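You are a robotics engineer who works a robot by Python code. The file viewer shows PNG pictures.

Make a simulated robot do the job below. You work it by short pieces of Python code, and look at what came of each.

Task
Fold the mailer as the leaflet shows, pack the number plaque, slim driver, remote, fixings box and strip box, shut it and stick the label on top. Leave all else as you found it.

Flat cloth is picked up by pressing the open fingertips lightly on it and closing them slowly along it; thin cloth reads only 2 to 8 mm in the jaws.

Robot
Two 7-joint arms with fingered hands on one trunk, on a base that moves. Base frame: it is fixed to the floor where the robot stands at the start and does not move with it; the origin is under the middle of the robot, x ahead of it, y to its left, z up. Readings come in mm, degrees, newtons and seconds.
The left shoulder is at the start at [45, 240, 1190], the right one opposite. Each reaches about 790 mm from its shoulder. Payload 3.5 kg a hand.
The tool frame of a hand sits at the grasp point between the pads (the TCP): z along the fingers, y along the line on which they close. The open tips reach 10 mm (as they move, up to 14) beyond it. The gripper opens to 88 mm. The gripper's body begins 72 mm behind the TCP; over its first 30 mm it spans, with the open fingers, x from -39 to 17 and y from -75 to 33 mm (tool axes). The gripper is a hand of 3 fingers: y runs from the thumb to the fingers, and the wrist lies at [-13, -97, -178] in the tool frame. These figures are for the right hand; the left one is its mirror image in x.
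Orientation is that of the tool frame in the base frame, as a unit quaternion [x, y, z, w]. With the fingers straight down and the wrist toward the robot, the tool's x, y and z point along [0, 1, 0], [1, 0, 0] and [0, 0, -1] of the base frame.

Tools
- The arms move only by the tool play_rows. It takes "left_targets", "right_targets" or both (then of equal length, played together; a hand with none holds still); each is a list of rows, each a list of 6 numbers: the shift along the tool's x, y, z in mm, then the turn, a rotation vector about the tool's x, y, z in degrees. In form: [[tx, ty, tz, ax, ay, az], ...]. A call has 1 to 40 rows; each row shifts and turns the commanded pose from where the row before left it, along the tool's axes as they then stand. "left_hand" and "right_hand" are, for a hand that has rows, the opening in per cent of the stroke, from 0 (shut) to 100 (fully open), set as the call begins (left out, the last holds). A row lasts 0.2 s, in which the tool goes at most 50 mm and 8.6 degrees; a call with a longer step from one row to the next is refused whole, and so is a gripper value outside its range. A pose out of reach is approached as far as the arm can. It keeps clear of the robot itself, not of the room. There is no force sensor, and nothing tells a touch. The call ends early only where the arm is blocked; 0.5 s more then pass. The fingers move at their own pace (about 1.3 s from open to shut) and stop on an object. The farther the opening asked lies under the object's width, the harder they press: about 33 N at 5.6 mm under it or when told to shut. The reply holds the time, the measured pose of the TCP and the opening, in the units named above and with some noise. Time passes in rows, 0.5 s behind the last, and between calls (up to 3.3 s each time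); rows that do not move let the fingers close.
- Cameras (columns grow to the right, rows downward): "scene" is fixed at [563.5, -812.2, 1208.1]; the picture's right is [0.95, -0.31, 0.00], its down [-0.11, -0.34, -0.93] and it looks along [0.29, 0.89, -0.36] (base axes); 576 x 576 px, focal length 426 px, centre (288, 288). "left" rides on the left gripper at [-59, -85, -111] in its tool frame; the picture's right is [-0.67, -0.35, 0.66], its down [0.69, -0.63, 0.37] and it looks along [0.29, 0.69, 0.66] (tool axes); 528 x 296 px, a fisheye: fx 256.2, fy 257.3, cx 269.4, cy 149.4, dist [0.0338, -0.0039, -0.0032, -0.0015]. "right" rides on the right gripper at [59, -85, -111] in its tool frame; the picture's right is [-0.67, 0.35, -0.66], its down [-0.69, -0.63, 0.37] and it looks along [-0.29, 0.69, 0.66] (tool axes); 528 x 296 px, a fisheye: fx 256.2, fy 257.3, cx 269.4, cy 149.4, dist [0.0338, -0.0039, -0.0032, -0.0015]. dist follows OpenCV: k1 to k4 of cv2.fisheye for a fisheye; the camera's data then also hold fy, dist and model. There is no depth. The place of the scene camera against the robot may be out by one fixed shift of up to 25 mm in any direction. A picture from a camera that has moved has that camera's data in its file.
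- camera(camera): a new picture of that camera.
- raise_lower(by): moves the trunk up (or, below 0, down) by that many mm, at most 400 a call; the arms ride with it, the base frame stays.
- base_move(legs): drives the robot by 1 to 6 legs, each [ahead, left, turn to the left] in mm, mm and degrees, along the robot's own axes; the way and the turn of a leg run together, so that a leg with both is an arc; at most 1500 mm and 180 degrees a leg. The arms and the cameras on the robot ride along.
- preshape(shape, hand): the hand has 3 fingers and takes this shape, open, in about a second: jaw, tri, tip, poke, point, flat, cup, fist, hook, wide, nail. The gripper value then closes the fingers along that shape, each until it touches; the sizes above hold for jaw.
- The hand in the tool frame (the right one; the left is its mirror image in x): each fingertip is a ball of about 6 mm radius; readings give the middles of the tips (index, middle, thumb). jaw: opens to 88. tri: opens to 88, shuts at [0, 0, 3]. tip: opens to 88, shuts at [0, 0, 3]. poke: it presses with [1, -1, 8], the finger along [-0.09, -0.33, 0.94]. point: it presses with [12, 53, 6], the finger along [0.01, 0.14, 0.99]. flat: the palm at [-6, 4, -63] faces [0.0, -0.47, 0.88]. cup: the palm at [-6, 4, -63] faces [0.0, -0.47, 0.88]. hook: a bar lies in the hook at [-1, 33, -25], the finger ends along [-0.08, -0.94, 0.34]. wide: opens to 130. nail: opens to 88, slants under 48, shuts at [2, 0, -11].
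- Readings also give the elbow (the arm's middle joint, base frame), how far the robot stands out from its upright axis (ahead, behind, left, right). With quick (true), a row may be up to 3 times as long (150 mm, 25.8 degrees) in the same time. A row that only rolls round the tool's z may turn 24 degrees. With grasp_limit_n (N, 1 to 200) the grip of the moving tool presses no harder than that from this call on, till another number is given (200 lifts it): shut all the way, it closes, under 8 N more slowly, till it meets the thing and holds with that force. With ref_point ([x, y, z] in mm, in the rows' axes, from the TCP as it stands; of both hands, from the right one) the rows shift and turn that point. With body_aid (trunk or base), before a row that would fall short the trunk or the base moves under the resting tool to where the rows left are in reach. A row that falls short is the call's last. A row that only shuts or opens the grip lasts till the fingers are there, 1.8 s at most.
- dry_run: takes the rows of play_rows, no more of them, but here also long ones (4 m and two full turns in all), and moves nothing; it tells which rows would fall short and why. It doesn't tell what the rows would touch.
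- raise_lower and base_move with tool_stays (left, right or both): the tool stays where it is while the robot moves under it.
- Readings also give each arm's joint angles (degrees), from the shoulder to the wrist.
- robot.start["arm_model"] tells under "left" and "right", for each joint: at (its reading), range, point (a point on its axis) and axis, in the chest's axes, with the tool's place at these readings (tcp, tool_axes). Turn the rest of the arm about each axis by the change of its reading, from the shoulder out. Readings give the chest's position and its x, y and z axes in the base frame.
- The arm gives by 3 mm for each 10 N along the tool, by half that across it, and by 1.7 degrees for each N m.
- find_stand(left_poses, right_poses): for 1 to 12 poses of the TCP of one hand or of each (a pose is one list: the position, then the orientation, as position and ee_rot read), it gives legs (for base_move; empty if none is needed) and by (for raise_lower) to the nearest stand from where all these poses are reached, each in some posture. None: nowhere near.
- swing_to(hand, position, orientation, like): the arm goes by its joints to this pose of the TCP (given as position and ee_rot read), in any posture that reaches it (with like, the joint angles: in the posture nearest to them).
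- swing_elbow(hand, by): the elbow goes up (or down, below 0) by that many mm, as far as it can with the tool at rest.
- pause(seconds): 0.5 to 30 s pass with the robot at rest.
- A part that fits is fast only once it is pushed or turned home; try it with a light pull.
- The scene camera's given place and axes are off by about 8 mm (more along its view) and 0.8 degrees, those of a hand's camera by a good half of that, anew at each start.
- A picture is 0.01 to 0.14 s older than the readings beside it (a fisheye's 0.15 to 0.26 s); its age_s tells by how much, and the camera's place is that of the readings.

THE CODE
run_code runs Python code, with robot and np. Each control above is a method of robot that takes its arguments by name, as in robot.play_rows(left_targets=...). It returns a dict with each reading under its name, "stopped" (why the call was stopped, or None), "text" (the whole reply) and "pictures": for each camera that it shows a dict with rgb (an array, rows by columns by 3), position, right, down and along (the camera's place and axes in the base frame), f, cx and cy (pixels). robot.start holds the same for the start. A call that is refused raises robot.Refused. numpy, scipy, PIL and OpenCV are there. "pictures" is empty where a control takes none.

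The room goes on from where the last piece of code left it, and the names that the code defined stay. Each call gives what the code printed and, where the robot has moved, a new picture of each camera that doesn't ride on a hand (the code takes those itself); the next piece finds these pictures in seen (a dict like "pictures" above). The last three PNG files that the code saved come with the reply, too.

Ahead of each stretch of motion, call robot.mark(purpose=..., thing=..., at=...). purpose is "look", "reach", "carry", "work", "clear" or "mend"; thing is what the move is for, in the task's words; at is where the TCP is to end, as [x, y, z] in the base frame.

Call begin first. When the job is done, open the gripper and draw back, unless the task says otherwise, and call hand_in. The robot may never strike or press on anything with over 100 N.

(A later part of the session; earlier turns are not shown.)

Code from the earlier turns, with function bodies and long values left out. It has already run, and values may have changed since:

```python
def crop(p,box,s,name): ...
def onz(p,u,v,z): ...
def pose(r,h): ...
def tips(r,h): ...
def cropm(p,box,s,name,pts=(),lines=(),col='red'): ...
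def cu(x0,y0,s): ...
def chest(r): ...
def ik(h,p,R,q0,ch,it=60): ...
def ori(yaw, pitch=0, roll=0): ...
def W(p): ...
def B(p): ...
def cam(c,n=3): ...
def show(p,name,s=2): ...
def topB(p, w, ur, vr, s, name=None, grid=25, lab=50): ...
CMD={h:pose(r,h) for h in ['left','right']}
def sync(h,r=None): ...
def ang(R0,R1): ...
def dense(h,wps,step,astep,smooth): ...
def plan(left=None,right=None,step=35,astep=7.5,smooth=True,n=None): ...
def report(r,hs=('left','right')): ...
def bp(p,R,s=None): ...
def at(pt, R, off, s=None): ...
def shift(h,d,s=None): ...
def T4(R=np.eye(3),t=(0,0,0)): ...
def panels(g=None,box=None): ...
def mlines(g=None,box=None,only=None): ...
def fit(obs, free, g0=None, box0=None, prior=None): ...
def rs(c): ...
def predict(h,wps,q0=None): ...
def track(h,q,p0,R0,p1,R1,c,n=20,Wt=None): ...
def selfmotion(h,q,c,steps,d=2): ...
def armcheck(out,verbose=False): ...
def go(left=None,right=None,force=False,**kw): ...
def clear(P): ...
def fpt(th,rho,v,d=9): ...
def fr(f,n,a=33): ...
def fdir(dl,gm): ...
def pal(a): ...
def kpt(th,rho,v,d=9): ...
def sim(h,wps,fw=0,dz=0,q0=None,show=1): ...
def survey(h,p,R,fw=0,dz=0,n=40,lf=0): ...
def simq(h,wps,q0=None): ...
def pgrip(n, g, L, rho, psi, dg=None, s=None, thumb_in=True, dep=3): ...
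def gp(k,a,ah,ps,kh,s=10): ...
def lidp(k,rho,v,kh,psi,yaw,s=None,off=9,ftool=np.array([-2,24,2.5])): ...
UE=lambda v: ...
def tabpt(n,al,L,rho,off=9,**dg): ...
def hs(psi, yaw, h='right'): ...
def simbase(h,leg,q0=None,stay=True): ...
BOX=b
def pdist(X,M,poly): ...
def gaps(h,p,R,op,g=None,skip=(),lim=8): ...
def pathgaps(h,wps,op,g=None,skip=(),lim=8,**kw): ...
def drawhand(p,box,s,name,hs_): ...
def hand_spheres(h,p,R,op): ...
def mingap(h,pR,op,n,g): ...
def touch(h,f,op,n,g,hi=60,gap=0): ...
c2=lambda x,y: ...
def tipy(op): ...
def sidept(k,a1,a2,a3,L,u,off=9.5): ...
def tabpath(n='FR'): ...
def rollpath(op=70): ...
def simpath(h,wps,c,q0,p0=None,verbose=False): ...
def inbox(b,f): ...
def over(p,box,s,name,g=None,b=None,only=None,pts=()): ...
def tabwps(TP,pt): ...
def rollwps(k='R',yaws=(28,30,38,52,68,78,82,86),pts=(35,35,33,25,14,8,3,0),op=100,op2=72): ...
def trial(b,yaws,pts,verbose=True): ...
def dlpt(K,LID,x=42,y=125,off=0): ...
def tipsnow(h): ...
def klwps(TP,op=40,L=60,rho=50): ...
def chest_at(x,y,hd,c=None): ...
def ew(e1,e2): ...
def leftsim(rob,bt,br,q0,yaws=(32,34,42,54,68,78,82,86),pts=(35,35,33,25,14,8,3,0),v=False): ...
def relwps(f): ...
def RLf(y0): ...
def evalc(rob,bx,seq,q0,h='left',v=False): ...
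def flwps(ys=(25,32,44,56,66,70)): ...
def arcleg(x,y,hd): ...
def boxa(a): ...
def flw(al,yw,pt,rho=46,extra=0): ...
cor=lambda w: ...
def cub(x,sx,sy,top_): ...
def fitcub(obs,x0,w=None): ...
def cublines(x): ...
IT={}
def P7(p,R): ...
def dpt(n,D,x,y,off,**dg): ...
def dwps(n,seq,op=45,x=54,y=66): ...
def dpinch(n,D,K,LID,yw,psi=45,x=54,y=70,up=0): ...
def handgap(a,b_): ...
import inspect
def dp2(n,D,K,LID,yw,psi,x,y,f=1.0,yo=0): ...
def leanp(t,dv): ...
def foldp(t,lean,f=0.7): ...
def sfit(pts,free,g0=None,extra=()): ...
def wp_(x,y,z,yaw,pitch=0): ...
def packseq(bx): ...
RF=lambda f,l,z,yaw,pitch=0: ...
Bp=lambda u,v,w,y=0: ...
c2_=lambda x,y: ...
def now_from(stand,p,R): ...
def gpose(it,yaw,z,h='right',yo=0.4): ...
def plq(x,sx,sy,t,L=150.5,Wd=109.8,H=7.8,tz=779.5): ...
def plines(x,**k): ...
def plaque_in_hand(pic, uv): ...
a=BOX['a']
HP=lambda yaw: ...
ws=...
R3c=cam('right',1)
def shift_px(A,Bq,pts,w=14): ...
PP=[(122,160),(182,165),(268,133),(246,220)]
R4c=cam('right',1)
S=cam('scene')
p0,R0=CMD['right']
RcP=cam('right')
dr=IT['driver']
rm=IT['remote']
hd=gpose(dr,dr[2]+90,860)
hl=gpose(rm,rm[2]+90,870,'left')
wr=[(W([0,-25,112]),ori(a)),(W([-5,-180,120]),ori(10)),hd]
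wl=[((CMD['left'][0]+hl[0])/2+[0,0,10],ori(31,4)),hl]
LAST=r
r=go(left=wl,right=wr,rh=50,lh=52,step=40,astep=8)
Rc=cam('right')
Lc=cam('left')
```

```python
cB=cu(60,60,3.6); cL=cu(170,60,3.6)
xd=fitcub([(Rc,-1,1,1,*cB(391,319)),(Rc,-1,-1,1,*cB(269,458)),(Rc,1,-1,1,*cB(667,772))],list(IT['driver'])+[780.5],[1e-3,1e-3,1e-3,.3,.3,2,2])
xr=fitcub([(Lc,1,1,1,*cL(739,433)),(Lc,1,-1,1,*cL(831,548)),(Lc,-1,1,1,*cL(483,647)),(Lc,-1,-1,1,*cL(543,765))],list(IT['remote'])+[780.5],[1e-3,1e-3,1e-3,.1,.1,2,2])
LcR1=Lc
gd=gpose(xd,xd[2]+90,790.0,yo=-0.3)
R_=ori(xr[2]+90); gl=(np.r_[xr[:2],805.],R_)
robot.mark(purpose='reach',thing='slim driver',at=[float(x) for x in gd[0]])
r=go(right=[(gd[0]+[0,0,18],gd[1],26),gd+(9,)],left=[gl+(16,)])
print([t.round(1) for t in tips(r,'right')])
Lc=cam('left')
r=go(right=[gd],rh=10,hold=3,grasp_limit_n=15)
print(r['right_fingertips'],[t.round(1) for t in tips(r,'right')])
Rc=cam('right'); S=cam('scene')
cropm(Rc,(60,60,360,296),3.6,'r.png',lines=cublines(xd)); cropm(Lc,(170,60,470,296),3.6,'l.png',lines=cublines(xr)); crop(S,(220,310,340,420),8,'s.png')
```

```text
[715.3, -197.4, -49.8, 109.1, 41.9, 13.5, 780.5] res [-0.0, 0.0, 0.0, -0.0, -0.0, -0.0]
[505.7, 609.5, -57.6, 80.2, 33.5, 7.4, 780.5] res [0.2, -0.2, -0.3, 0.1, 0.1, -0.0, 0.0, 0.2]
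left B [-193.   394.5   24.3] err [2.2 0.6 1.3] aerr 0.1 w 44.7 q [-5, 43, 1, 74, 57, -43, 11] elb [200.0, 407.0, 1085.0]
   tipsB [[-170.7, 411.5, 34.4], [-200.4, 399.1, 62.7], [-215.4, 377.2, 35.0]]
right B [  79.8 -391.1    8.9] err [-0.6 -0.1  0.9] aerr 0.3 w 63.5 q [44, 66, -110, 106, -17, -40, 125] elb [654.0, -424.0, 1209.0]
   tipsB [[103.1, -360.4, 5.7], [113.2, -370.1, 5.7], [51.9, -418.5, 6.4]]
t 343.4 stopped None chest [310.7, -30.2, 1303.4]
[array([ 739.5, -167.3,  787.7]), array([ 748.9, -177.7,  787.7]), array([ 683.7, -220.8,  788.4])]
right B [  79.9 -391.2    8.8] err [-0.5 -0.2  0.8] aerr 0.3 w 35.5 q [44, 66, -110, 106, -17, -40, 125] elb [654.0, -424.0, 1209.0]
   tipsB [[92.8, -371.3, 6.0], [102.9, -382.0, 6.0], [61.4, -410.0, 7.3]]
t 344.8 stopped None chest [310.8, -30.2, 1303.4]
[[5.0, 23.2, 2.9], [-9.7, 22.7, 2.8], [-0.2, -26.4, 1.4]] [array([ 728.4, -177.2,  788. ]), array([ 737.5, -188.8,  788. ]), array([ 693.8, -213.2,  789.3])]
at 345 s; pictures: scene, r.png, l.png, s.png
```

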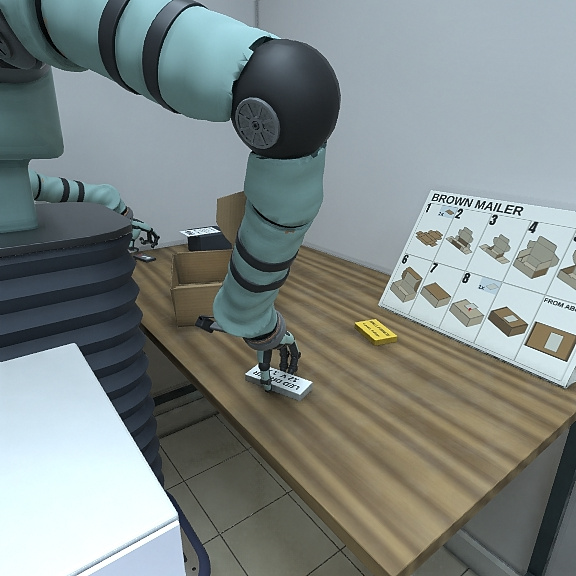

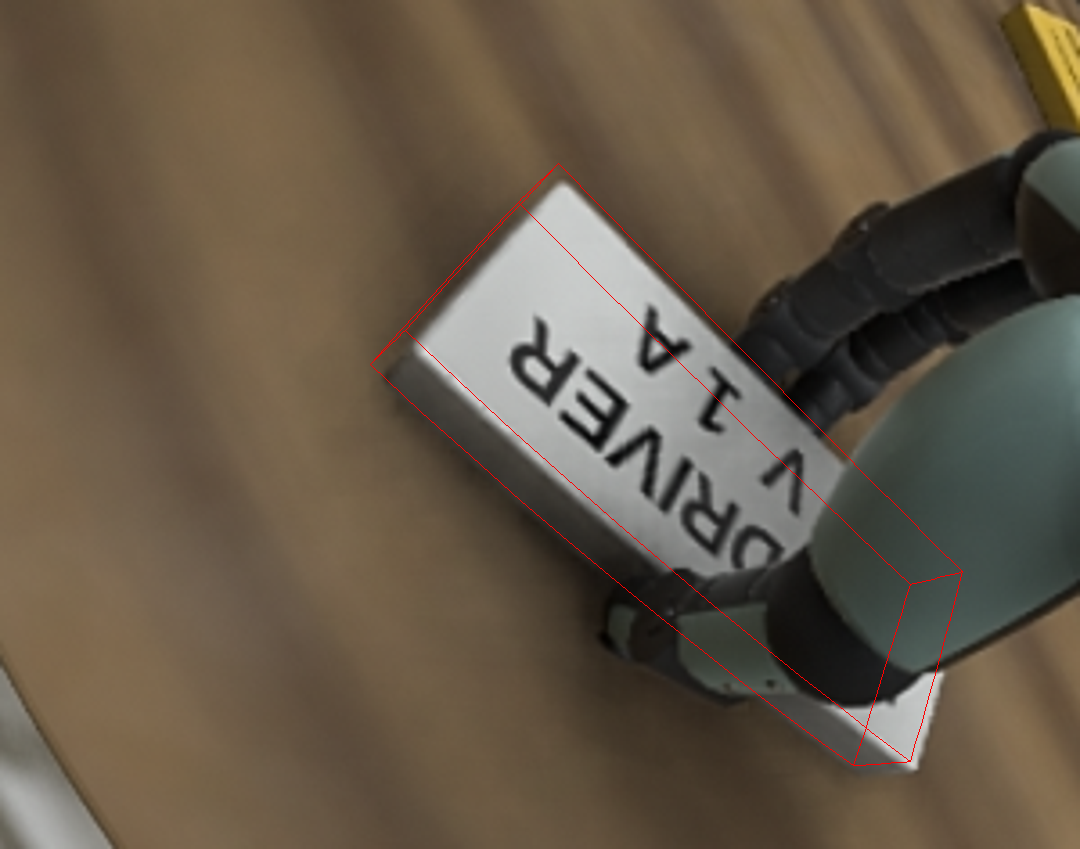

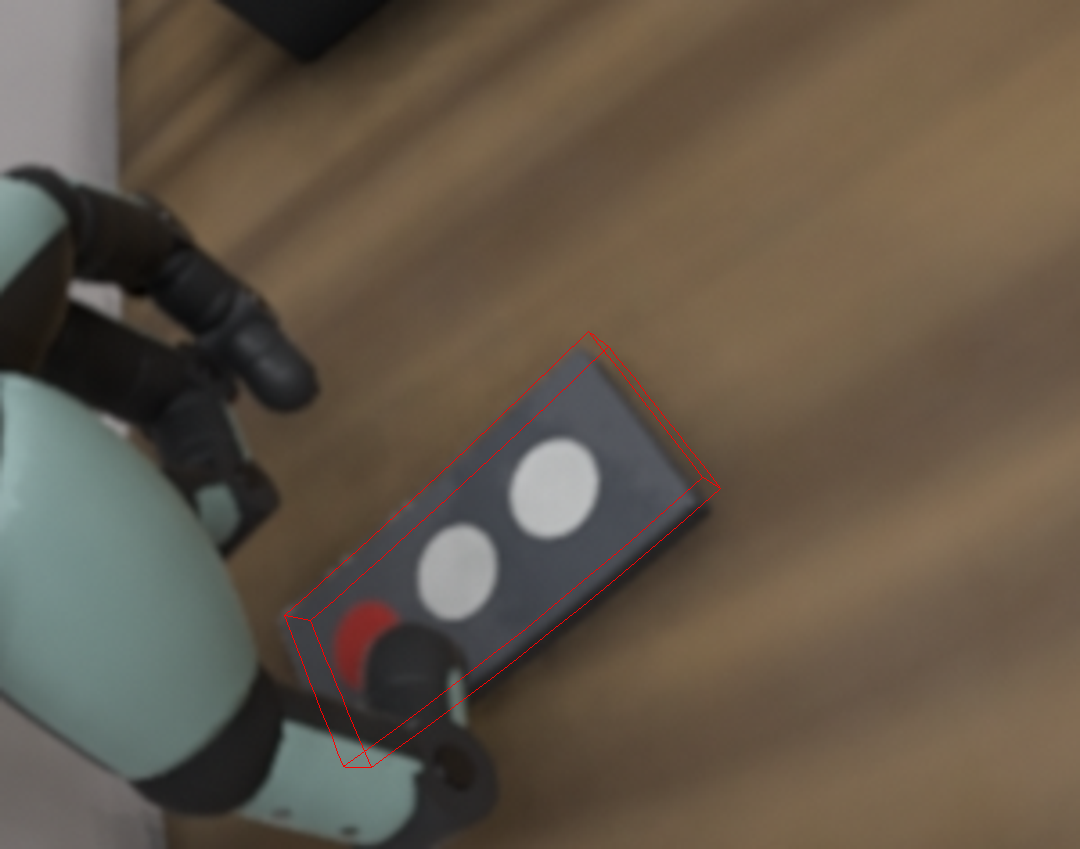

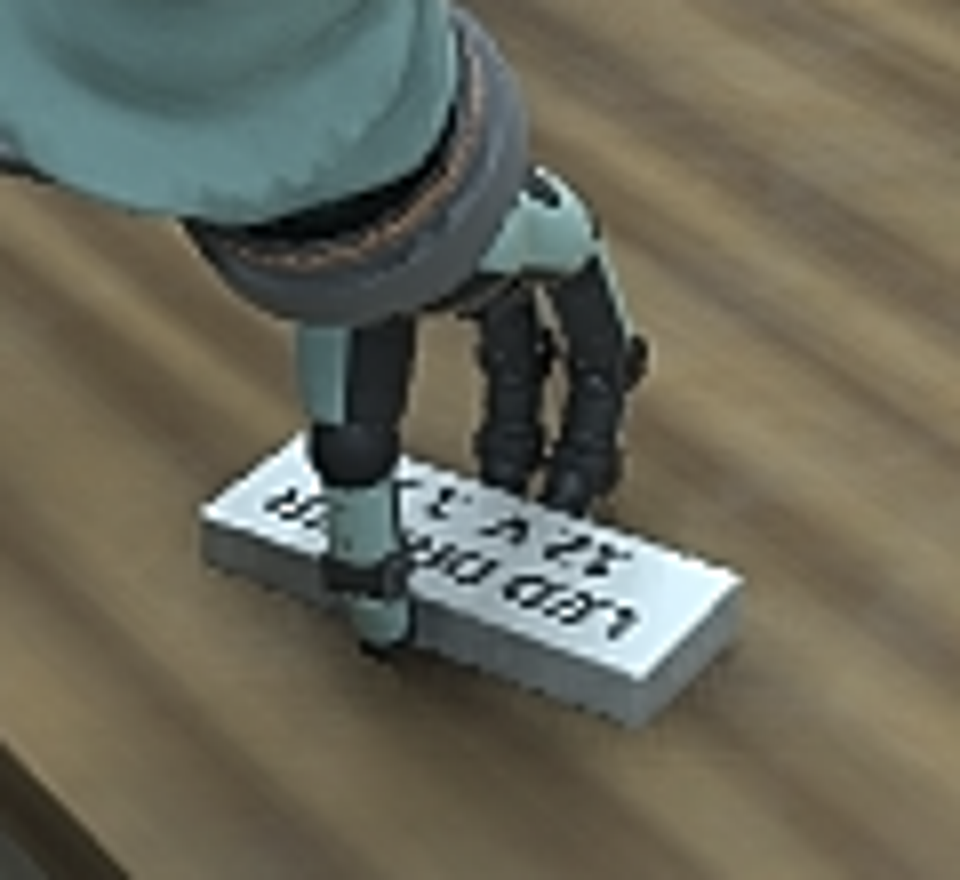

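```python
o1=[(LcR1,1,1,1,*cL(739,433)),(LcR1,1,-1,1,*cL(831,548)),(LcR1,-1,1,1,*cL(483,647)),(LcR1,-1,-1,1,*cL(543,765))]
o2=[(Lc,1,1,1,*cL(582,350)),(Lc,1,-1,1,*cL(697,500)),(Lc,-1,1,1,*cL(279,622))]
fitcub(o1+o2,xr,[1e-3,1e-3,1e-3,.02,.02,2,.01]); xr2=fitcub(o2,xr,[1e-3,1e-3,1e-3,.1,.1,2,2])
p0,R0=CMD['right']; RB=ori(a)
wr=[(p0+[0,0,25],R0,12),(p0+[-10,40,85],ori(30)),(W([10,-190,122]),ori(a+8)),(W([32,-60,120]),RB),(W([41,-41,75]),RB),(W([41,-41,30]),RB,20),(W([41,-41,19.5]),RB,6)]
pathgaps('right',wr,45,lim=10); simpath('right',wr,chest(LAST),LAST['right_joint angles'],None,True)
el=pose(LAST,'left')[0]-CMD['left'][0]; print(el)
```

```text
[504.5, 610.6, -58.1, 79.5, 33.8, 7.4, 779.7] res [-0.7, 2.1, -1.5, 2.9, -0.3, 0.7, -0.6, 1.2, 0.9, -2.0, 0.2, -2.2, 1.3, -0.9]
[503.3, 610.8, -58.3, 79.4, 34.0, 7.4, 780.5] res [0.2, -0.5, -0.4, 0.3, 0.2, 0.2]
0 [  80. -391.    8.] ['table:index3 1']
30 [ 40. -43.  92.] ['LID:index1 10']
31 [ 41. -41.  74.] ['K:index2 9', 'LID:index1 7']
32 [ 41. -41.  53.] ['K:index1 4', 'LID:index1 5']
33 [ 41. -41.  33.] ['K:index1 2']
34 [ 41. -41.  24.] ['K:index1 2']
35 [ 41. -41.  20.] ['K:index1 1']
   [  47.   69. -111.  111.  -13.  -41.  123.] [ 658. -430. 1230.] [305. 199. 970.] 0.3
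   [  53.   69. -109.  126.    9.  -62.  124.] [ 670. -422. 1247.] [322. 205. 913.] 0.0
   [  47.   32.  -86.  119.   55. -125.  156.] [ 676. -269. 1126.] [287. 223. 696.] 0.0
   [  54.    9.  -80.   87.   60. -122.  153.] [ 658. -143. 1126.] [287. 327. 573.] 0.0
   [  55.    4.  -84.   73.   53. -107.  147.] [ 644. -119. 1123.] [312. 460. 559.] 0.0
   [ 53.  -0. -88.  62.  48. -97. 144.] [ 626. -107. 1113.] [302. 463. 559.] 0.0
   [ 52.  -1. -89.  59.  47. -94. 143.] [ 621. -104. 1111.] [299. 462. 559.] 0.1
[2.24569302 0.4903591  1.3       ]
at 345 s; pictures: none, as the robot has not moved
```

```python
wr=[(p0+[0,0,25],R0,12),(p0+[-10,40,85],ori(30)),(W([10,-190,122]),ori(a+8)),(W([28,-60,120]),RB),(W([34,-41,75]),RB),(W([34,-41,30]),RB,20),(W([34,-41,19.5]),RB,6)]
R_=ori(xr2[2]+90); pl_=np.r_[xr2[:2]-el[:2]*0.7,774.0]
robot.mark(purpose='carry',thing='slim driver',at=[float(x) for x in wr[-1][0]])
r=go(right=wr,left=[(pl_+[0,0,12],R_,5),(pl_,R_,2.5)],step=36)
print(r['right_fingertips'],r['left_fingertips'],[t.round(1) for t in tips(r,'left')])
Rc=cam('right'); Lc=cam('left')
over(Rc,(0,0,528,296),2,'r.png'); cropm(Lc,(170,60,470,296),3.6,'l.png',lines=cublines(xr2))
```

```text
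left B [-198.1  396.4   -6.4] err [1.1 1.9 1.6] aerr 0.3 w 45.8 q [-3, 42, -1, 67, 59, -37, 4] elb [215.0, 405.0, 1080.0]
   tipsB [[-174.9, 414.3, 4.9], [-205.5, 400.9, 32.0], [-220.6, 379.2, 4.2]]
right B [ 35.2 -41.   21. ] err [ 1.2 -0.   1.5] aerr 0.2 w 34.6 q [50, -1, -86, 61, 44, -97, 143] elb [620.0, -109.0, 1105.0]
   tipsB [[56.6, -36.2, 17.7], [57.8, -50.8, 18.1], [8.8, -41.2, 19.7]]
t 348.9 stopped None chest [309.0, -29.1, 1303.8]
[[4.9, 21.4, 3.2], [-9.7, 22.7, 2.8], [-0.2, -26.4, 1.4]] [[0.5, 29.3, -11.2], [8.0, -3.1, -38.4], [-0.3, -28.3, -10.7]] [array([527.6, 628.1, 786.9]), array([496. , 617.3, 814. ]), array([479.1, 597. , 786.2])]
at 349 s; pictures: scene, r.png, l.png
```

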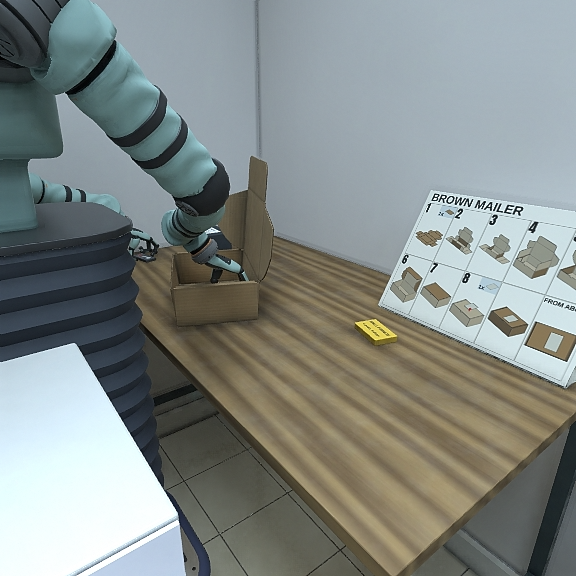

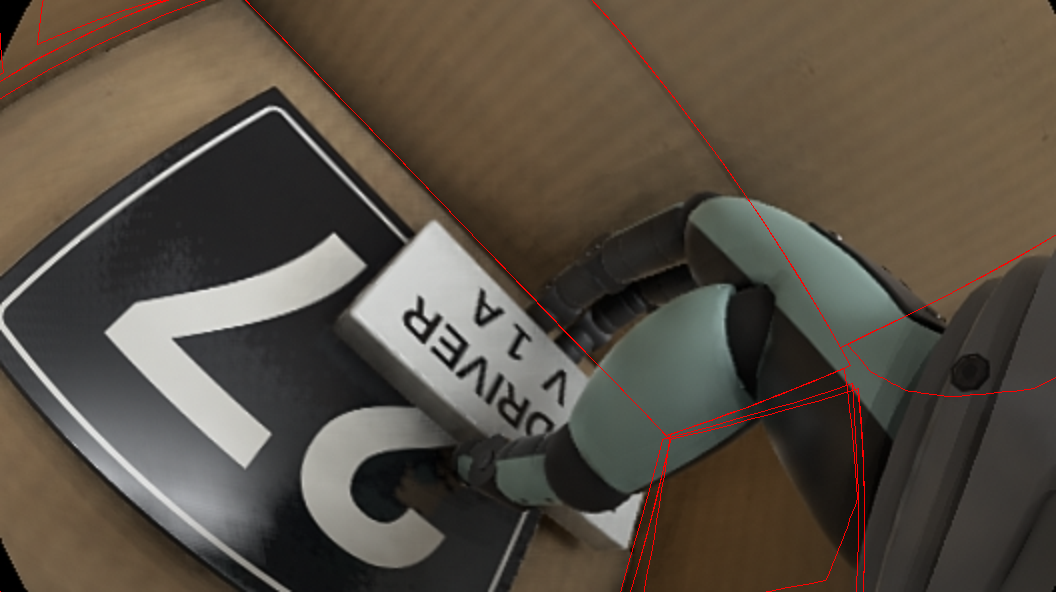

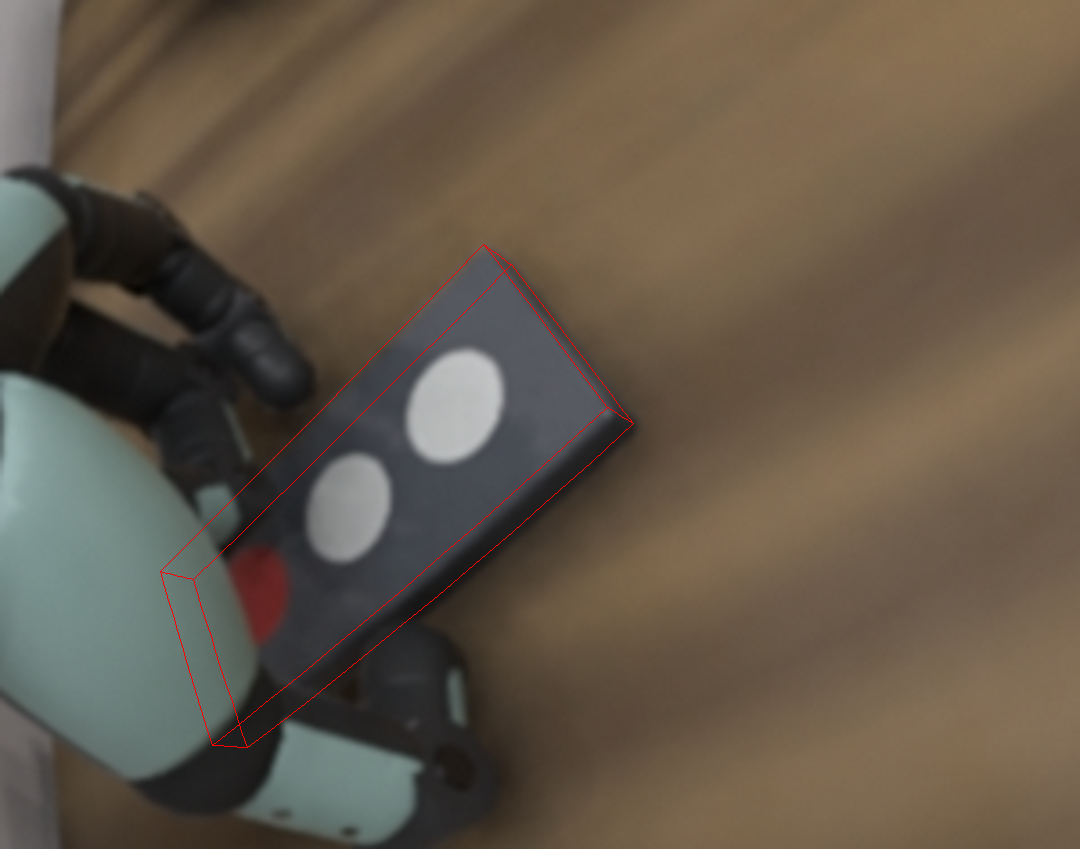

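```python
robot.mark(purpose='reach',thing='remote (left hand); right hand lets go of the driver',at=[float(x) for x in pl_+[0,0,-1.5]])
r=go(left=[shift('left',[0,0,-1.5])],right=[shift('right',[0,0,-1.2])],quiet=True)
r=go(left=[shift('left',[0,0,0])],right=[shift('right',[0,0,0])],lh=0,rh=41,hold=4,grasp_limit_n=5)
print(r['left_fingertips'])
L1=cam('left',1)
robot.mark(purpose='carry',thing='remote',at=[float(x) for x in W([30,58,5])])
r=go(left=[shift('left',[0,0,32],8)],right=[shift('right',[-1,0,15],12),shift('right',[-8,0,75],25)])
print(r['left_fingertips'])
Rc=cam('right'); Lc=cam('left'); S=cam('scene')
over(Rc,(0,0,528,296),2,'r.png'); crop(Lc,(170,60,470,296),3.6,'l.png'); crop(S,(110,210,200,290),10,'s.png')
print(shift_px(L1,Lc,[(296,172),(267,200)]))
```

```text
left B [-198.2  396.7   -6.9] err [1.  2.2 2.6] aerr 0.3 w 31.1 q [-3, 42, -1, 67, 59, -37, 3] elb [212.0, 404.0, 1075.0]
   tipsB [[-180.3, 408.3, 4.1], [-205.0, 402.2, 42.2], [-215.8, 381.4, 4.0]]
right B [ 33.8 -40.7  19.5] err [-0.2  0.3  1.2] aerr 0.7 w 59.0 q [50, -1, -86, 61, 45, -96, 142] elb [621.0, -111.0, 1103.0]
   tipsB [[65.7, -35.4, 15.1], [69.2, -49.8, 16.2], [-3.3, -40.5, 16.7]]
t 352.1 stopped None chest [308.8, -28.3, 1302.9]
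[[-1.5, 21.3, -10.9], [8.4, -2.0, -49.1], [-1.8, -23.2, -11.0]]
left B [-197.8  395.4   24.1] err [1.4 0.9 1.6] aerr 0.3 w 30.8 q [-6, 44, 1, 75, 58, -42, 10] elb [196.0, 408.0, 1089.0]
   tipsB [[-180.2, 407.3, 33.8], [-204.5, 401.0, 73.2], [-215.3, 380.1, 35.1]]
right B [ 29.4 -42.7  93.9] err [ 3.4 -1.7  0.6] aerr 0.3 w 53.5 q [52, 5, -80, 79, 54, -116, 149] elb [641.0, -127.0, 1117.0]
   tipsB [[61.3, -37.3, 89.7], [61.7, -51.1, 90.9], [-3.1, -42.2, 91.4]]
t 353.4 stopped None chest [310.6, -28.0, 1302.8]
[[-1.1, 21.2, -9.7], [8.4, -2.0, -49.1], [-1.8, -23.2, -11.0]]
[(0.25, -0.25, 1.0), (0.25, -0.25, 1.0)]
at 353 s; pictures: scene, r.png, l.png, s.png
```

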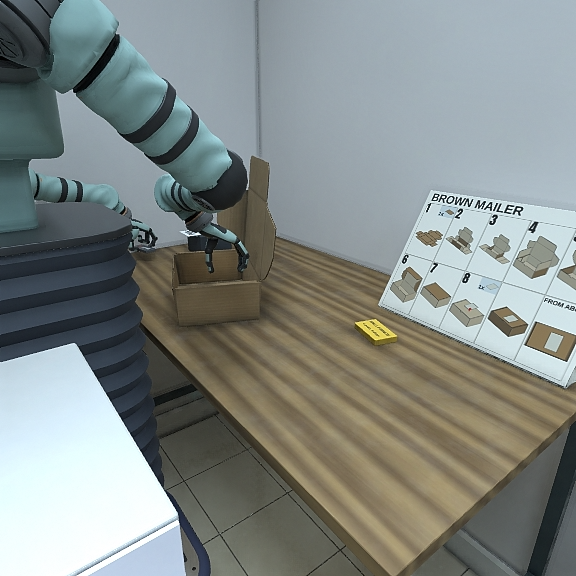

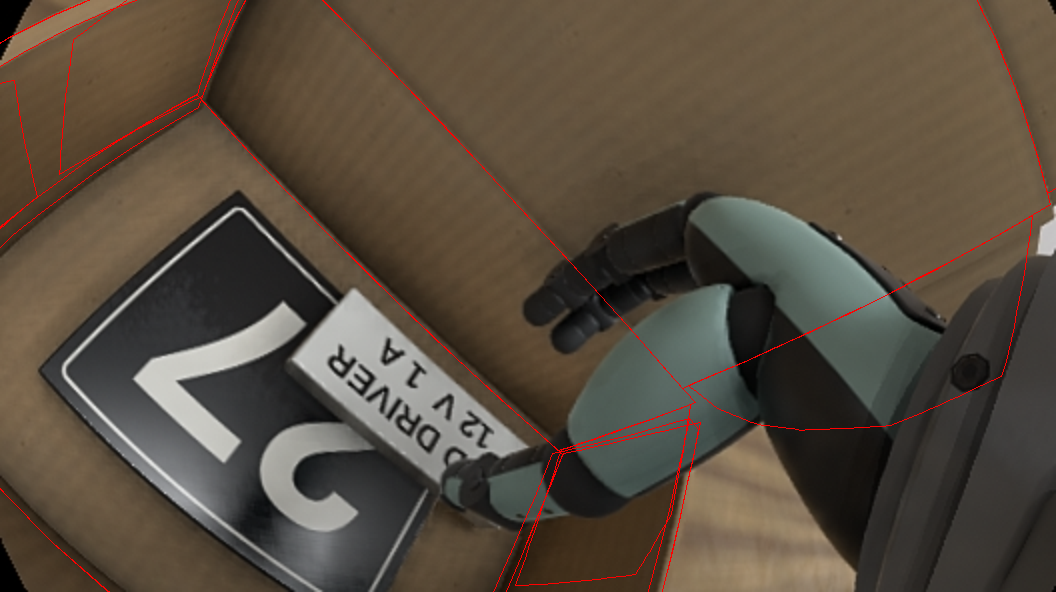

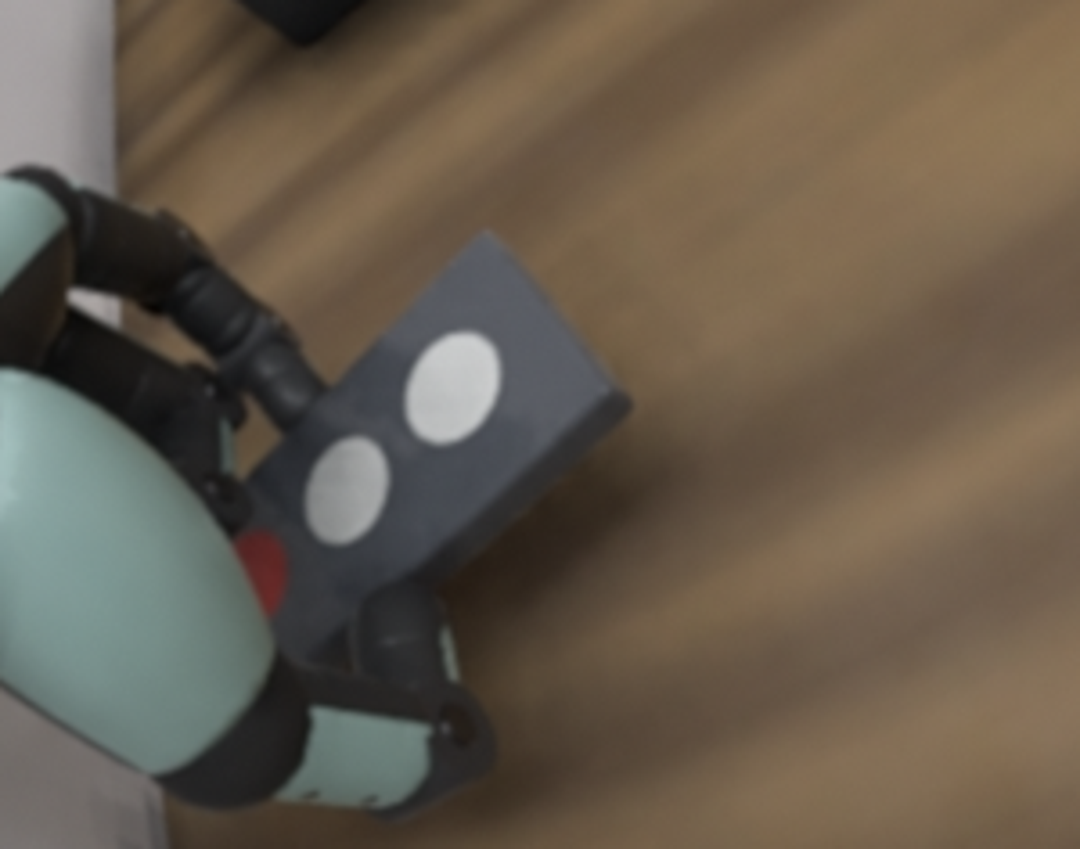

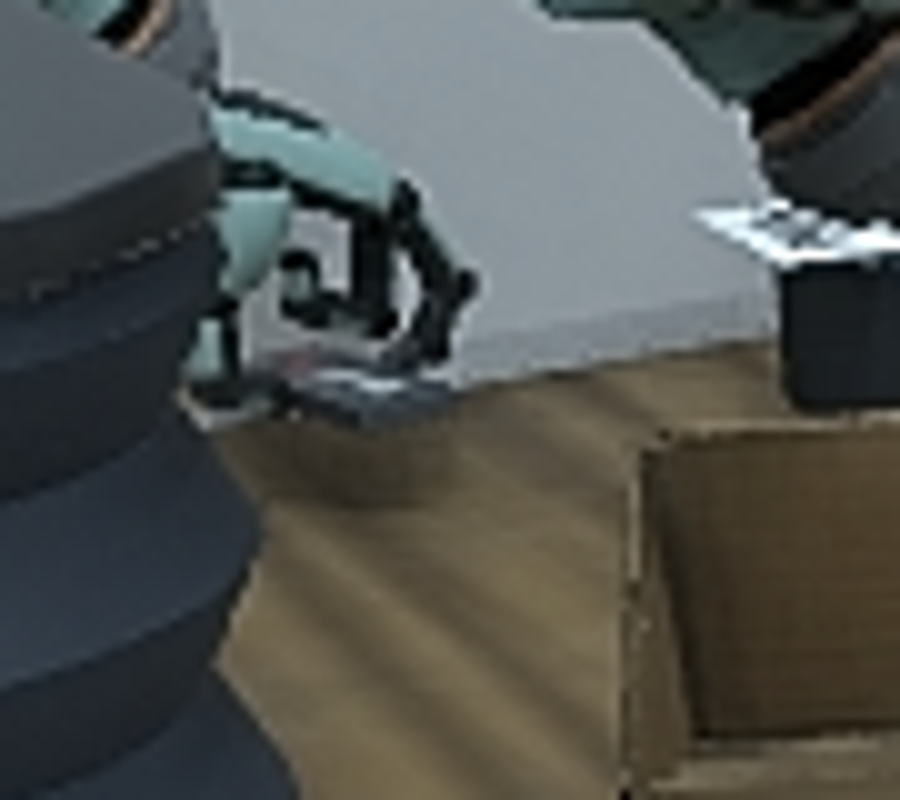

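```python
over(S,(100,140,320,340),5,'s.png')
for q,z in [((238,190),791.1),((41,370),791.1),((353,287),804.6),((289,360),804.6)]: print(B(onz(Rc,*c2_(*q),z)).round(1))
print('floor corner',B(onz(Rc,*c2_(207,104),783.3)).round(1), B(onz(RcP,*c2_(318,117),783.3)).round(1))
fx=IT['fix']; hf=gpose(fx,fx[2]+90,850)
wr=[(W([12,-75,120]),RB),(W([0,-215,125]),RB),(np.array([740,-135,895.]),ori(0)),(np.array([870,-125,880.]),ori(2)),hf]
wl=[(np.array([535,500,880.]),ori(18)),(W([-75,180,122]),ori(a+4)),(W([-45,80,122]),RB),(W([10,58,100]),RB),(W([26,58,50]),RB),(W([26,58,16]),RB,15)]
print('R');pathgaps('right',wr,75,lim=15); print('L');pathgaps('left',wl,75,lim=15)
out,N=plan(wl,wr); print(N,[round(handgap((out['left'][1][i],out['left'][2][i]),(out['right'][1][i],out['right'][2][i]))) for i in range(0,N+1,2)])
go(left=wl,right=wr,dry=True)
```

```text
[63.1 76.9  9.1]
[-46.2  75.4   9.1]
[61.7 10.9 22.6]
[18.8 10.7 22.6]
floor corner [ 87.4 125.3   1.3] [ 84.6 122.4   1.3]
R
L
33 [25. 58. 60.] ['K:middle2 15']
34 [26. 58. 45.] ['K:middle2 13']
35 [26. 58. 31.] ['K:middle2 11']
36 [26. 58. 16.] ['base:index3 7', 'K:middle2 10', 'table:index3 9']
17 [289, 280, 288, 303, 333, 319, 289, 286, 300]
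left: cab 619/579 wall 176/100 elbow zmin 1027 wrist zmin 976 end elb [ 323.  324. 1027.] q [ 13.  21. -31.  86.  33. -57.  25.] e 0.2
right: cab 240/260 wall 830/553 elbow zmin 1088 wrist zmin 1028 end elb [ 715. -281. 1195.] q [ 59.  41. -90.  64.  48. -48. 100.] e 0.1
DRY 17 every row is in reach
left fingertips at the last pose, as now bent (base frame): [[720.0, 254.0, 809.0], [698.0, 265.0, 847.0], [676.0, 257.0, 810.0]]
right fingertips at the last pose, as now bent (base frame): [[994.0, -79.0, 846.0], [996.0, -93.0, 847.0], [929.0, -87.0, 847.0]]
at 353 s; pictures: scene, s.png
```

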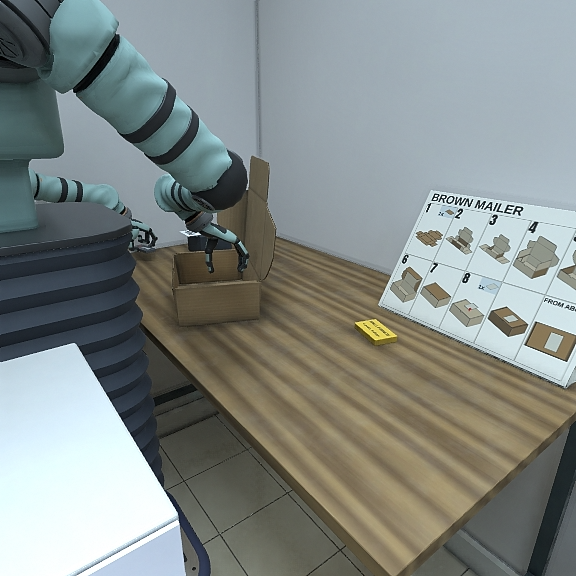

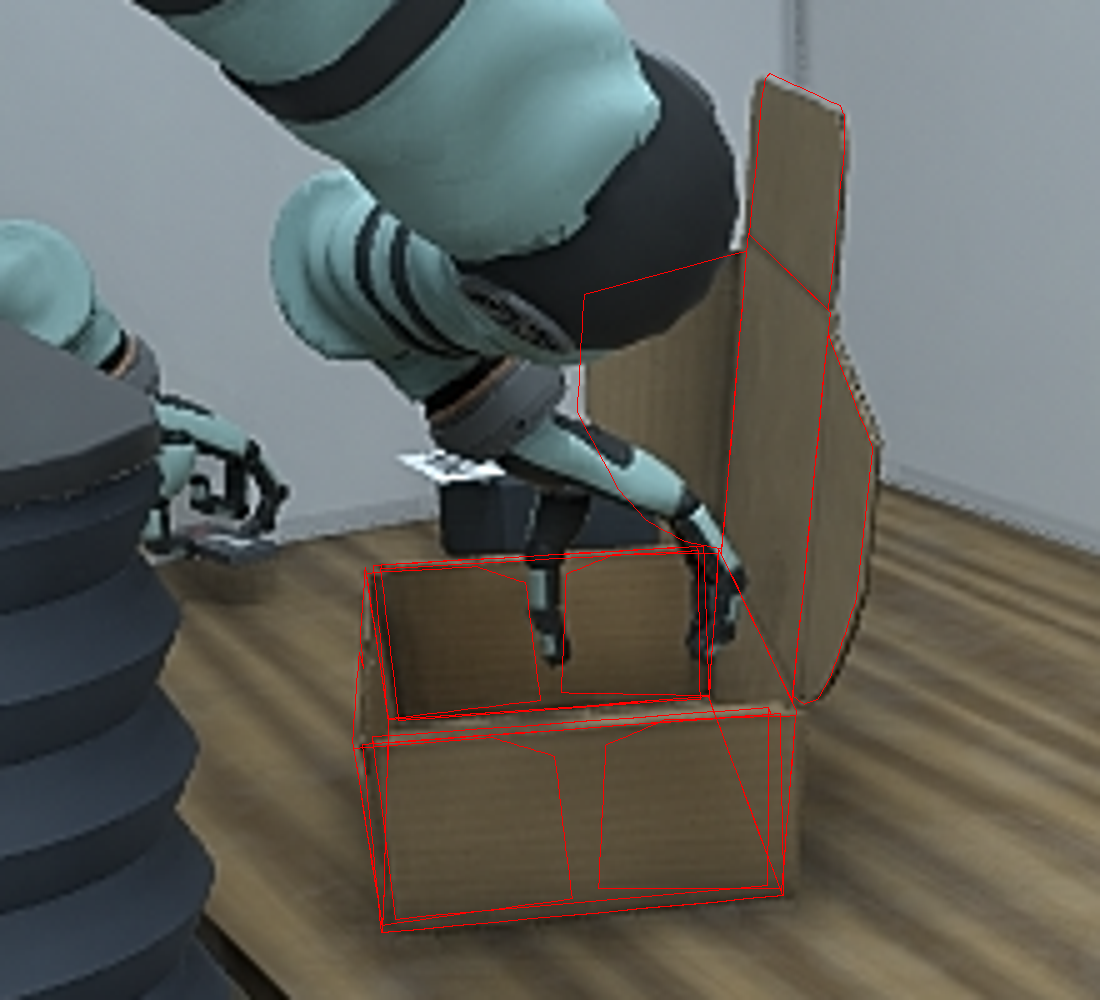

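```python
BOX['o']=W([3,1,0])
wl=[(np.array([535,500,880.]),ori(18)),(W([-75,180,122]),ori(a+4)),(W([-45,80,122]),RB),(W([10,57,100]),RB),(W([24,57,50]),RB),(W([24,57,14]),RB,15)]
robot.mark(purpose='carry',thing='remote (right hand reaches for the fixings box)',at=[float(x) for x in wl[-1][0]])
r=go(left=wl,right=wr,rh=56,step=32)
Rc=cam('right'); Lc=cam('left')
print(shift_px(L1,Lc,[(296,172),(267,200)]))
over(Lc,(0,0,528,296),2,'l.png'); cropm(Rc,(60,60,360,296),3.6,'r.png',lines=cublines(np.r_[IT['fix'],780.5]))
```

```text
left B [25.3 55.4 13.9] err [ 1.3 -1.6 -0.1] aerr 0.3 w 30.7 q [12, 21, -31, 86, 33, -56, 24] elb [322.0, 322.0, 1029.0]
   tipsB [[46.4, 54.2, 23.7], [23.2, 63.8, 63.0], [2.1, 54.5, 24.6]]
right B [ 315.1 -262.4   68. ] err [ 0.7 -1.8  0. ] aerr 0.2 w 73.3 q [50, 40, -72, 65, 44, -56, 91] elb [698.0, -295.0, 1160.0]
   tipsB [[355.9, -252.0, 63.8], [358.3, -266.3, 64.8], [272.6, -268.1, 65.4]]
t 358.1 stopped None chest [312.6, -30.7, 1303.6]
[(1.25, 1.25, 1.0), (0.25, -0.25, 0.99)]
at 358 s; pictures: scene, l.png, r.png
```

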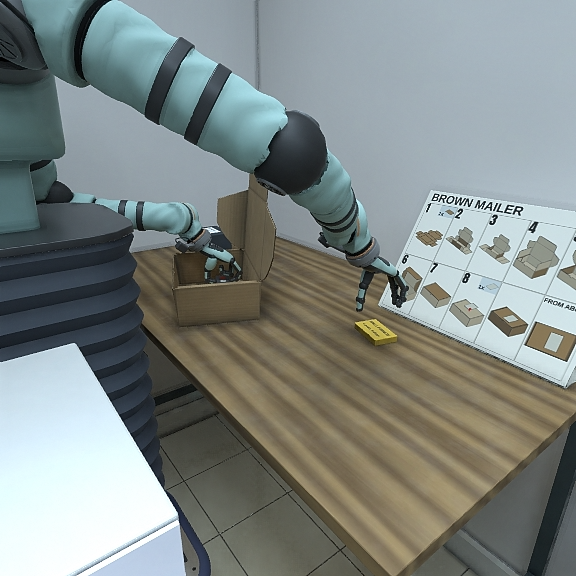

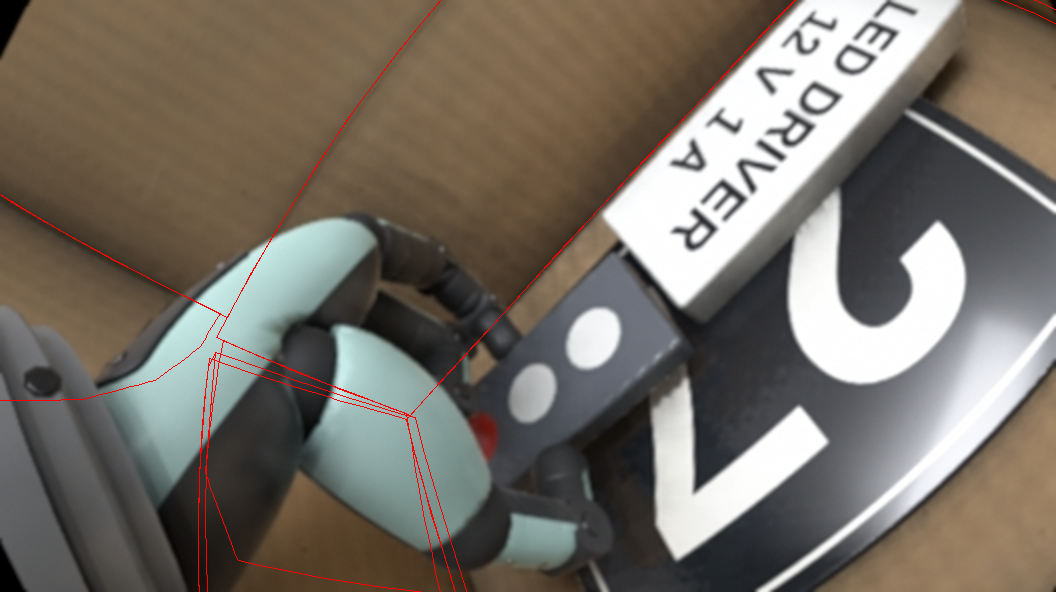

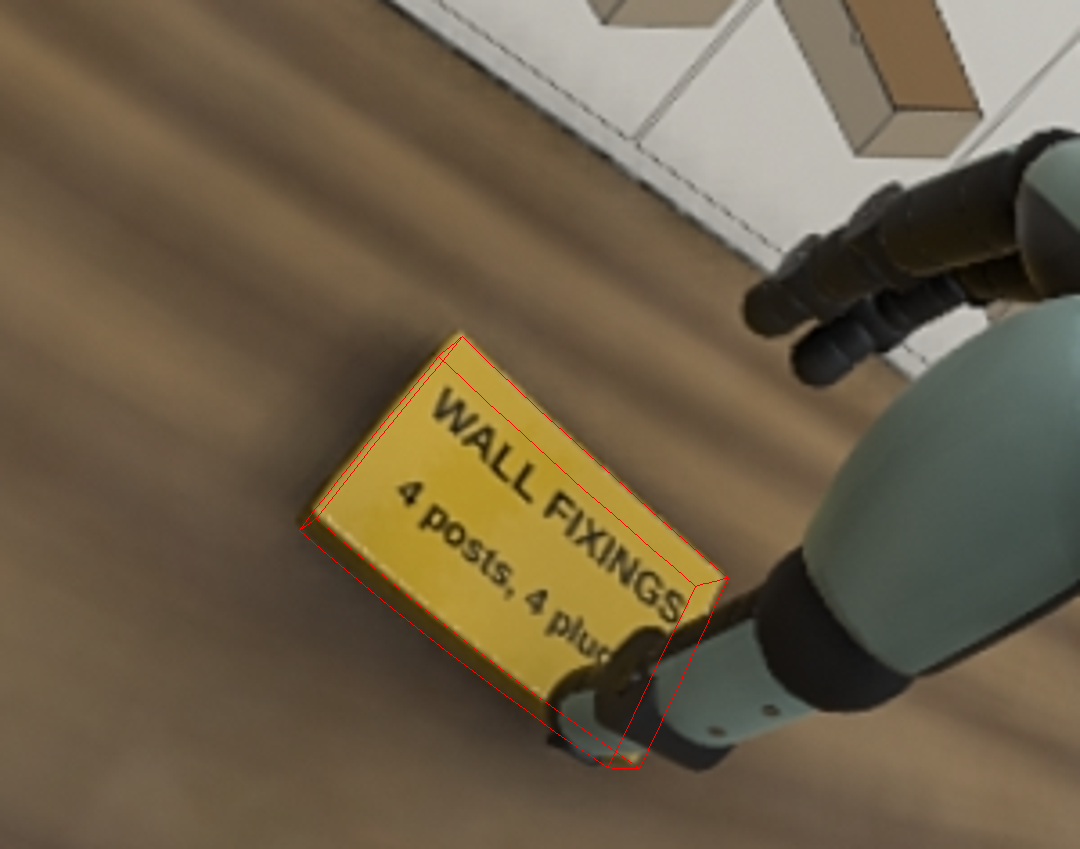

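```python
gf=gpose([962.3,-85.8],fx[2]+90,789.5,yo=-0.3); er=pose(LAST,'right')[0]-CMD['right'][0]; gf=(gf[0]-np.r_[er[:2]*0.6,0],gf[1])
robot.mark(purpose='carry',thing='remote (right hand grips the fixings box)',at=[float(x) for x in W([24,60,3.3])])
r=go(left=[(W([24,60,3.3]),RB,4)],right=[(gf[0]+[0,0,16],gf[1],24),gf+(8,)])
print([t.round(1) for t in tips(r,'right')])
r=go(left=[shift('left',[0,0,0])],right=[gf],lh=51,rh=15,hold=3,grasp_limit_n=15)
print(r['right_fingertips'],[t.round(1) for t in tips(r,'right')])
Rc=cam('right'); Lc=cam('left'); RF1=Rc
show(Lc,'l.png',2); crop(Rc,(60,60,360,296),3.6,'r.png')
```

```text
left B [27.1 60.3  6.5] err [3.1 0.3 3.2] aerr 0.4 w 31.1 q [13, 20, -31, 83, 33, -54, 22] elb [328.0, 320.0, 1028.0]
   tipsB [[47.8, 58.4, 17.9], [24.8, 68.7, 55.6], [4.2, 59.4, 18.1]]
right B [ 314.1 -260.3    8.2] err [-0.7 -1.6  0.7] aerr 0.2 w 73.3 q [48, 30, -73, 47, 38, -44, 86] elb [683.0, -254.0, 1132.0]
   tipsB [[354.9, -249.8, 4.1], [357.4, -264.1, 5.0], [271.6, -266.1, 5.5]]
t 359.3 stopped None chest [310.5, -30.2, 1303.7]
[array([1002.8,  -77.4,  786.1]), array([1004.1,  -91.9,  787. ]), array([918.5, -86.7, 787.5])]
left B [27.  59.7  6.8] err [ 3.  -0.3  3.5] aerr 0.4 w 46.5 q [13, 20, -31, 84, 33, -54, 22] elb [328.0, 322.0, 1026.0]
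   tipsB [[55.6, 59.6, 17.3], [24.3, 67.7, 46.9], [-1.5, 59.1, 17.6]]
right B [ 314.3 -259.4    8.1] err [-0.5 -0.7  0.6] aerr 0.1 w 45.4 q [48, 30, -73, 47, 38, -44, 86] elb [683.0, -254.0, 1132.0]
   tipsB [[342.9, -251.3, 5.3], [344.0, -265.1, 5.7], [284.4, -263.4, 5.2]]
t 361.4 stopped None chest [311.2, -29.6, 1302.3]
[[4.3, 29.4, 2.8], [-9.6, 28.7, 2.5], [0.0, -30.2, 2.9]] [array([990.8, -77.9, 787.3]), array([990.7, -91.8, 787.7]), array([931.4, -85.1, 787.2])]
at 361 s; pictures: scene, l.png, r.png
```

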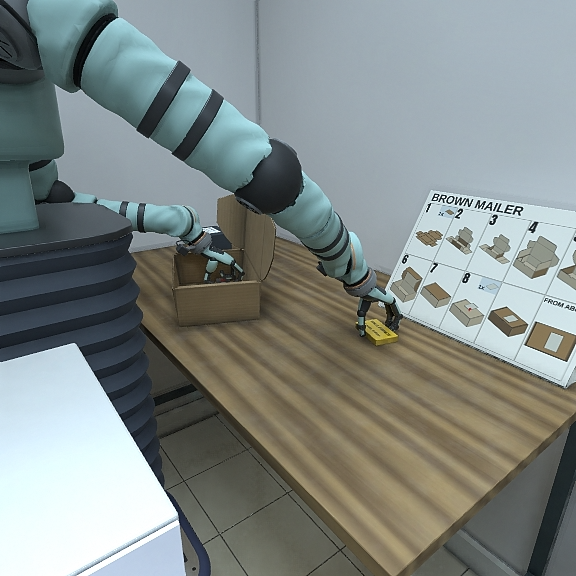

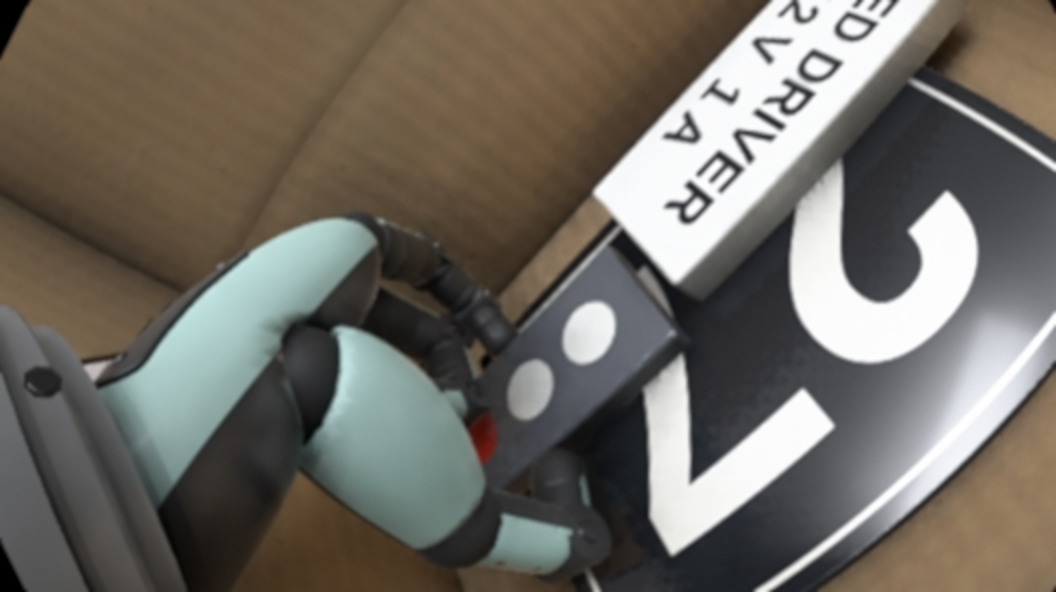

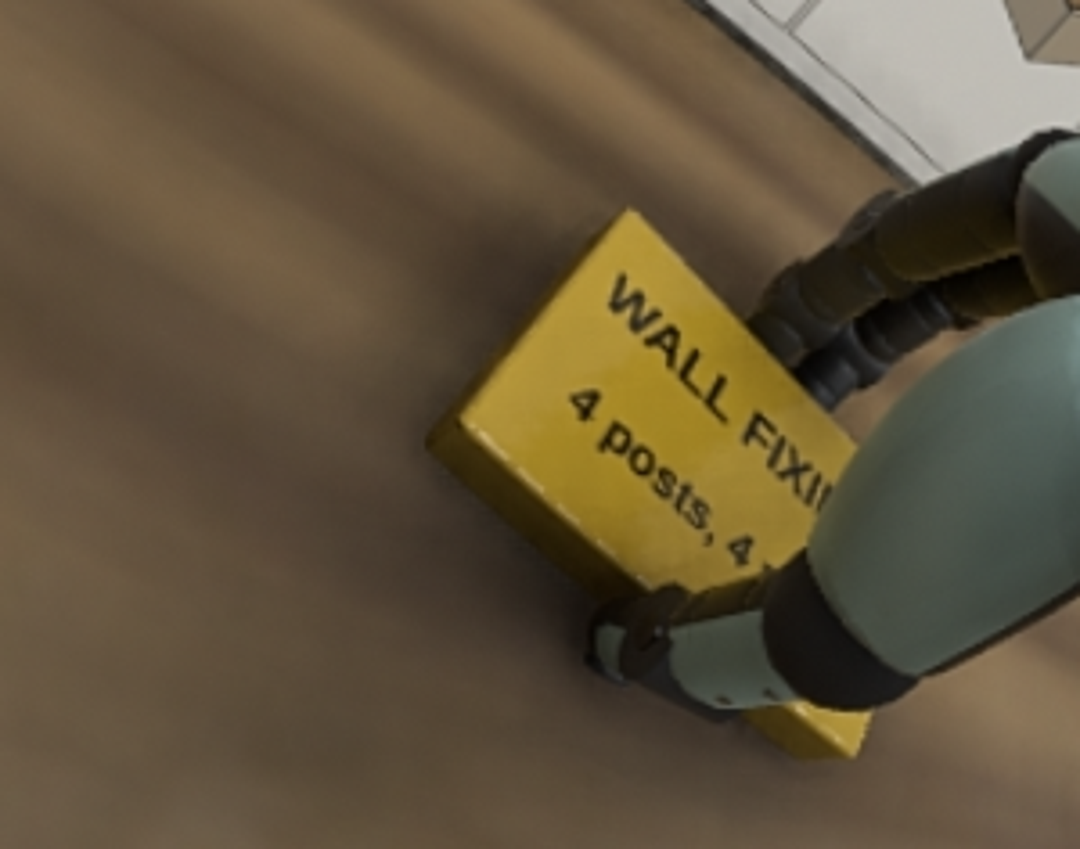

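```python
print(robot.start['chest position'],robot.start['chest axes'],robot.start['trunk travel left (down, up)'],robot.start['stands out'])
st=IT['strip']; gs=gpose(st,st[2],789,'left'); hs_=(gs[0]+[0,0,70],gs[1])
print(robot.find_stand(left_poses=[P7(*hs_),P7(*gs)]))
c0=chest(LAST)
for dz in (0,-110):
  for hd_ in (-15,-25,-35):
    for e2 in (100,150):
        c_=chest_at(*ew(318,e2),hd_); c_=(c_[0]+[0,0,dz],c_[1])
        best=None
        for seed in ([20,40,-10,40,40,-40,20],[30,40,20,40,60,-40,-20],[30,40,-40,40,20,-40,60]):
            q,e,P=ik('left',*gs,seed,c_,150)
            s=(e>1,-clear(P[3])[1][0])
            if best is None or s<best[0]: best=(s,q,e,P)
        print(dz,hd_,e2,best[1].round(),round(best[2],1),best[3][3].round(),clear(best[3][3])[1].round())
```

```text
[-0.5, -0.4, 1191.8] [[0.9954, 0.0, -0.0954], [0.0, 1.0, 0.0], [0.0954, 0.0, 0.9954]] [-268.0, 186.0] [519.0, 230.0, 300.0, 313.0]
{'stopped': None, 'text': 'legs: [[75.0, 150.0, 0.0], [0.0, 0.0, -15.0]]\nby: -300.0', 'legs': [[75.0, 150.0, 0.0], [0.0, 0.0, -15.0]], 'by': -300.0, 'pictures': {}}
0 -15 100 [ 36.  46. -74.  20.  99. -18.  31.] 120.9 [ 582.  501. 1122.] [221.]
0 -15 150 [ 39.  35. -78.   3. 123. -26.  16.] 82.1 [ 551.  603. 1136.] [114.]
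0 -25 100 [ 24.  59. -74.  26. 101. -14.  41.] 46.1 [ 594.  535. 1121.] [193.]
0 -25 150 [ 33.  52. -83.  15. 104. -17.  43.] 10.2 [ 595.  563. 1128.] [166.]
0 -35 100 [ 11.  53.   3.  12.  67. -24.  14.] 5.8 [ 623.  534. 1133.] [203.]
0 -35 150 [ 12.  43.  37.  26.  27. -35.  26.] 0.1 [ 588.  570. 1105.] [157.]
-110 -15 100 [ 30.  41.  22.  37.  28. -56.  31.] 0.2 [ 554.  571. 1023.] [146.]
-110 -15 150 [ 32.  37.  22.  42.  23. -60.  38.] 0.1 [ 543.  595. 1011.] [119.]
-110 -25 100 [ 13.  44.  33.  51.  35. -62.  34.] 0.1 [548. 576. 999.] [139.]
-110 -25 150 [ 15.  40.  32.  56.  29. -66.  40.] 0.1 [538. 600. 986.] [113.]
-110 -35 100 [ -4.  45.  45.  57.  41. -63.  34.] 0.2 [548. 575. 994.] [139.]
-110 -35 150 [  0.  41.  43.  63.  35. -68.  41.] 0.0 [538. 600. 979.] [112.]
at 361 s; pictures: scene
```

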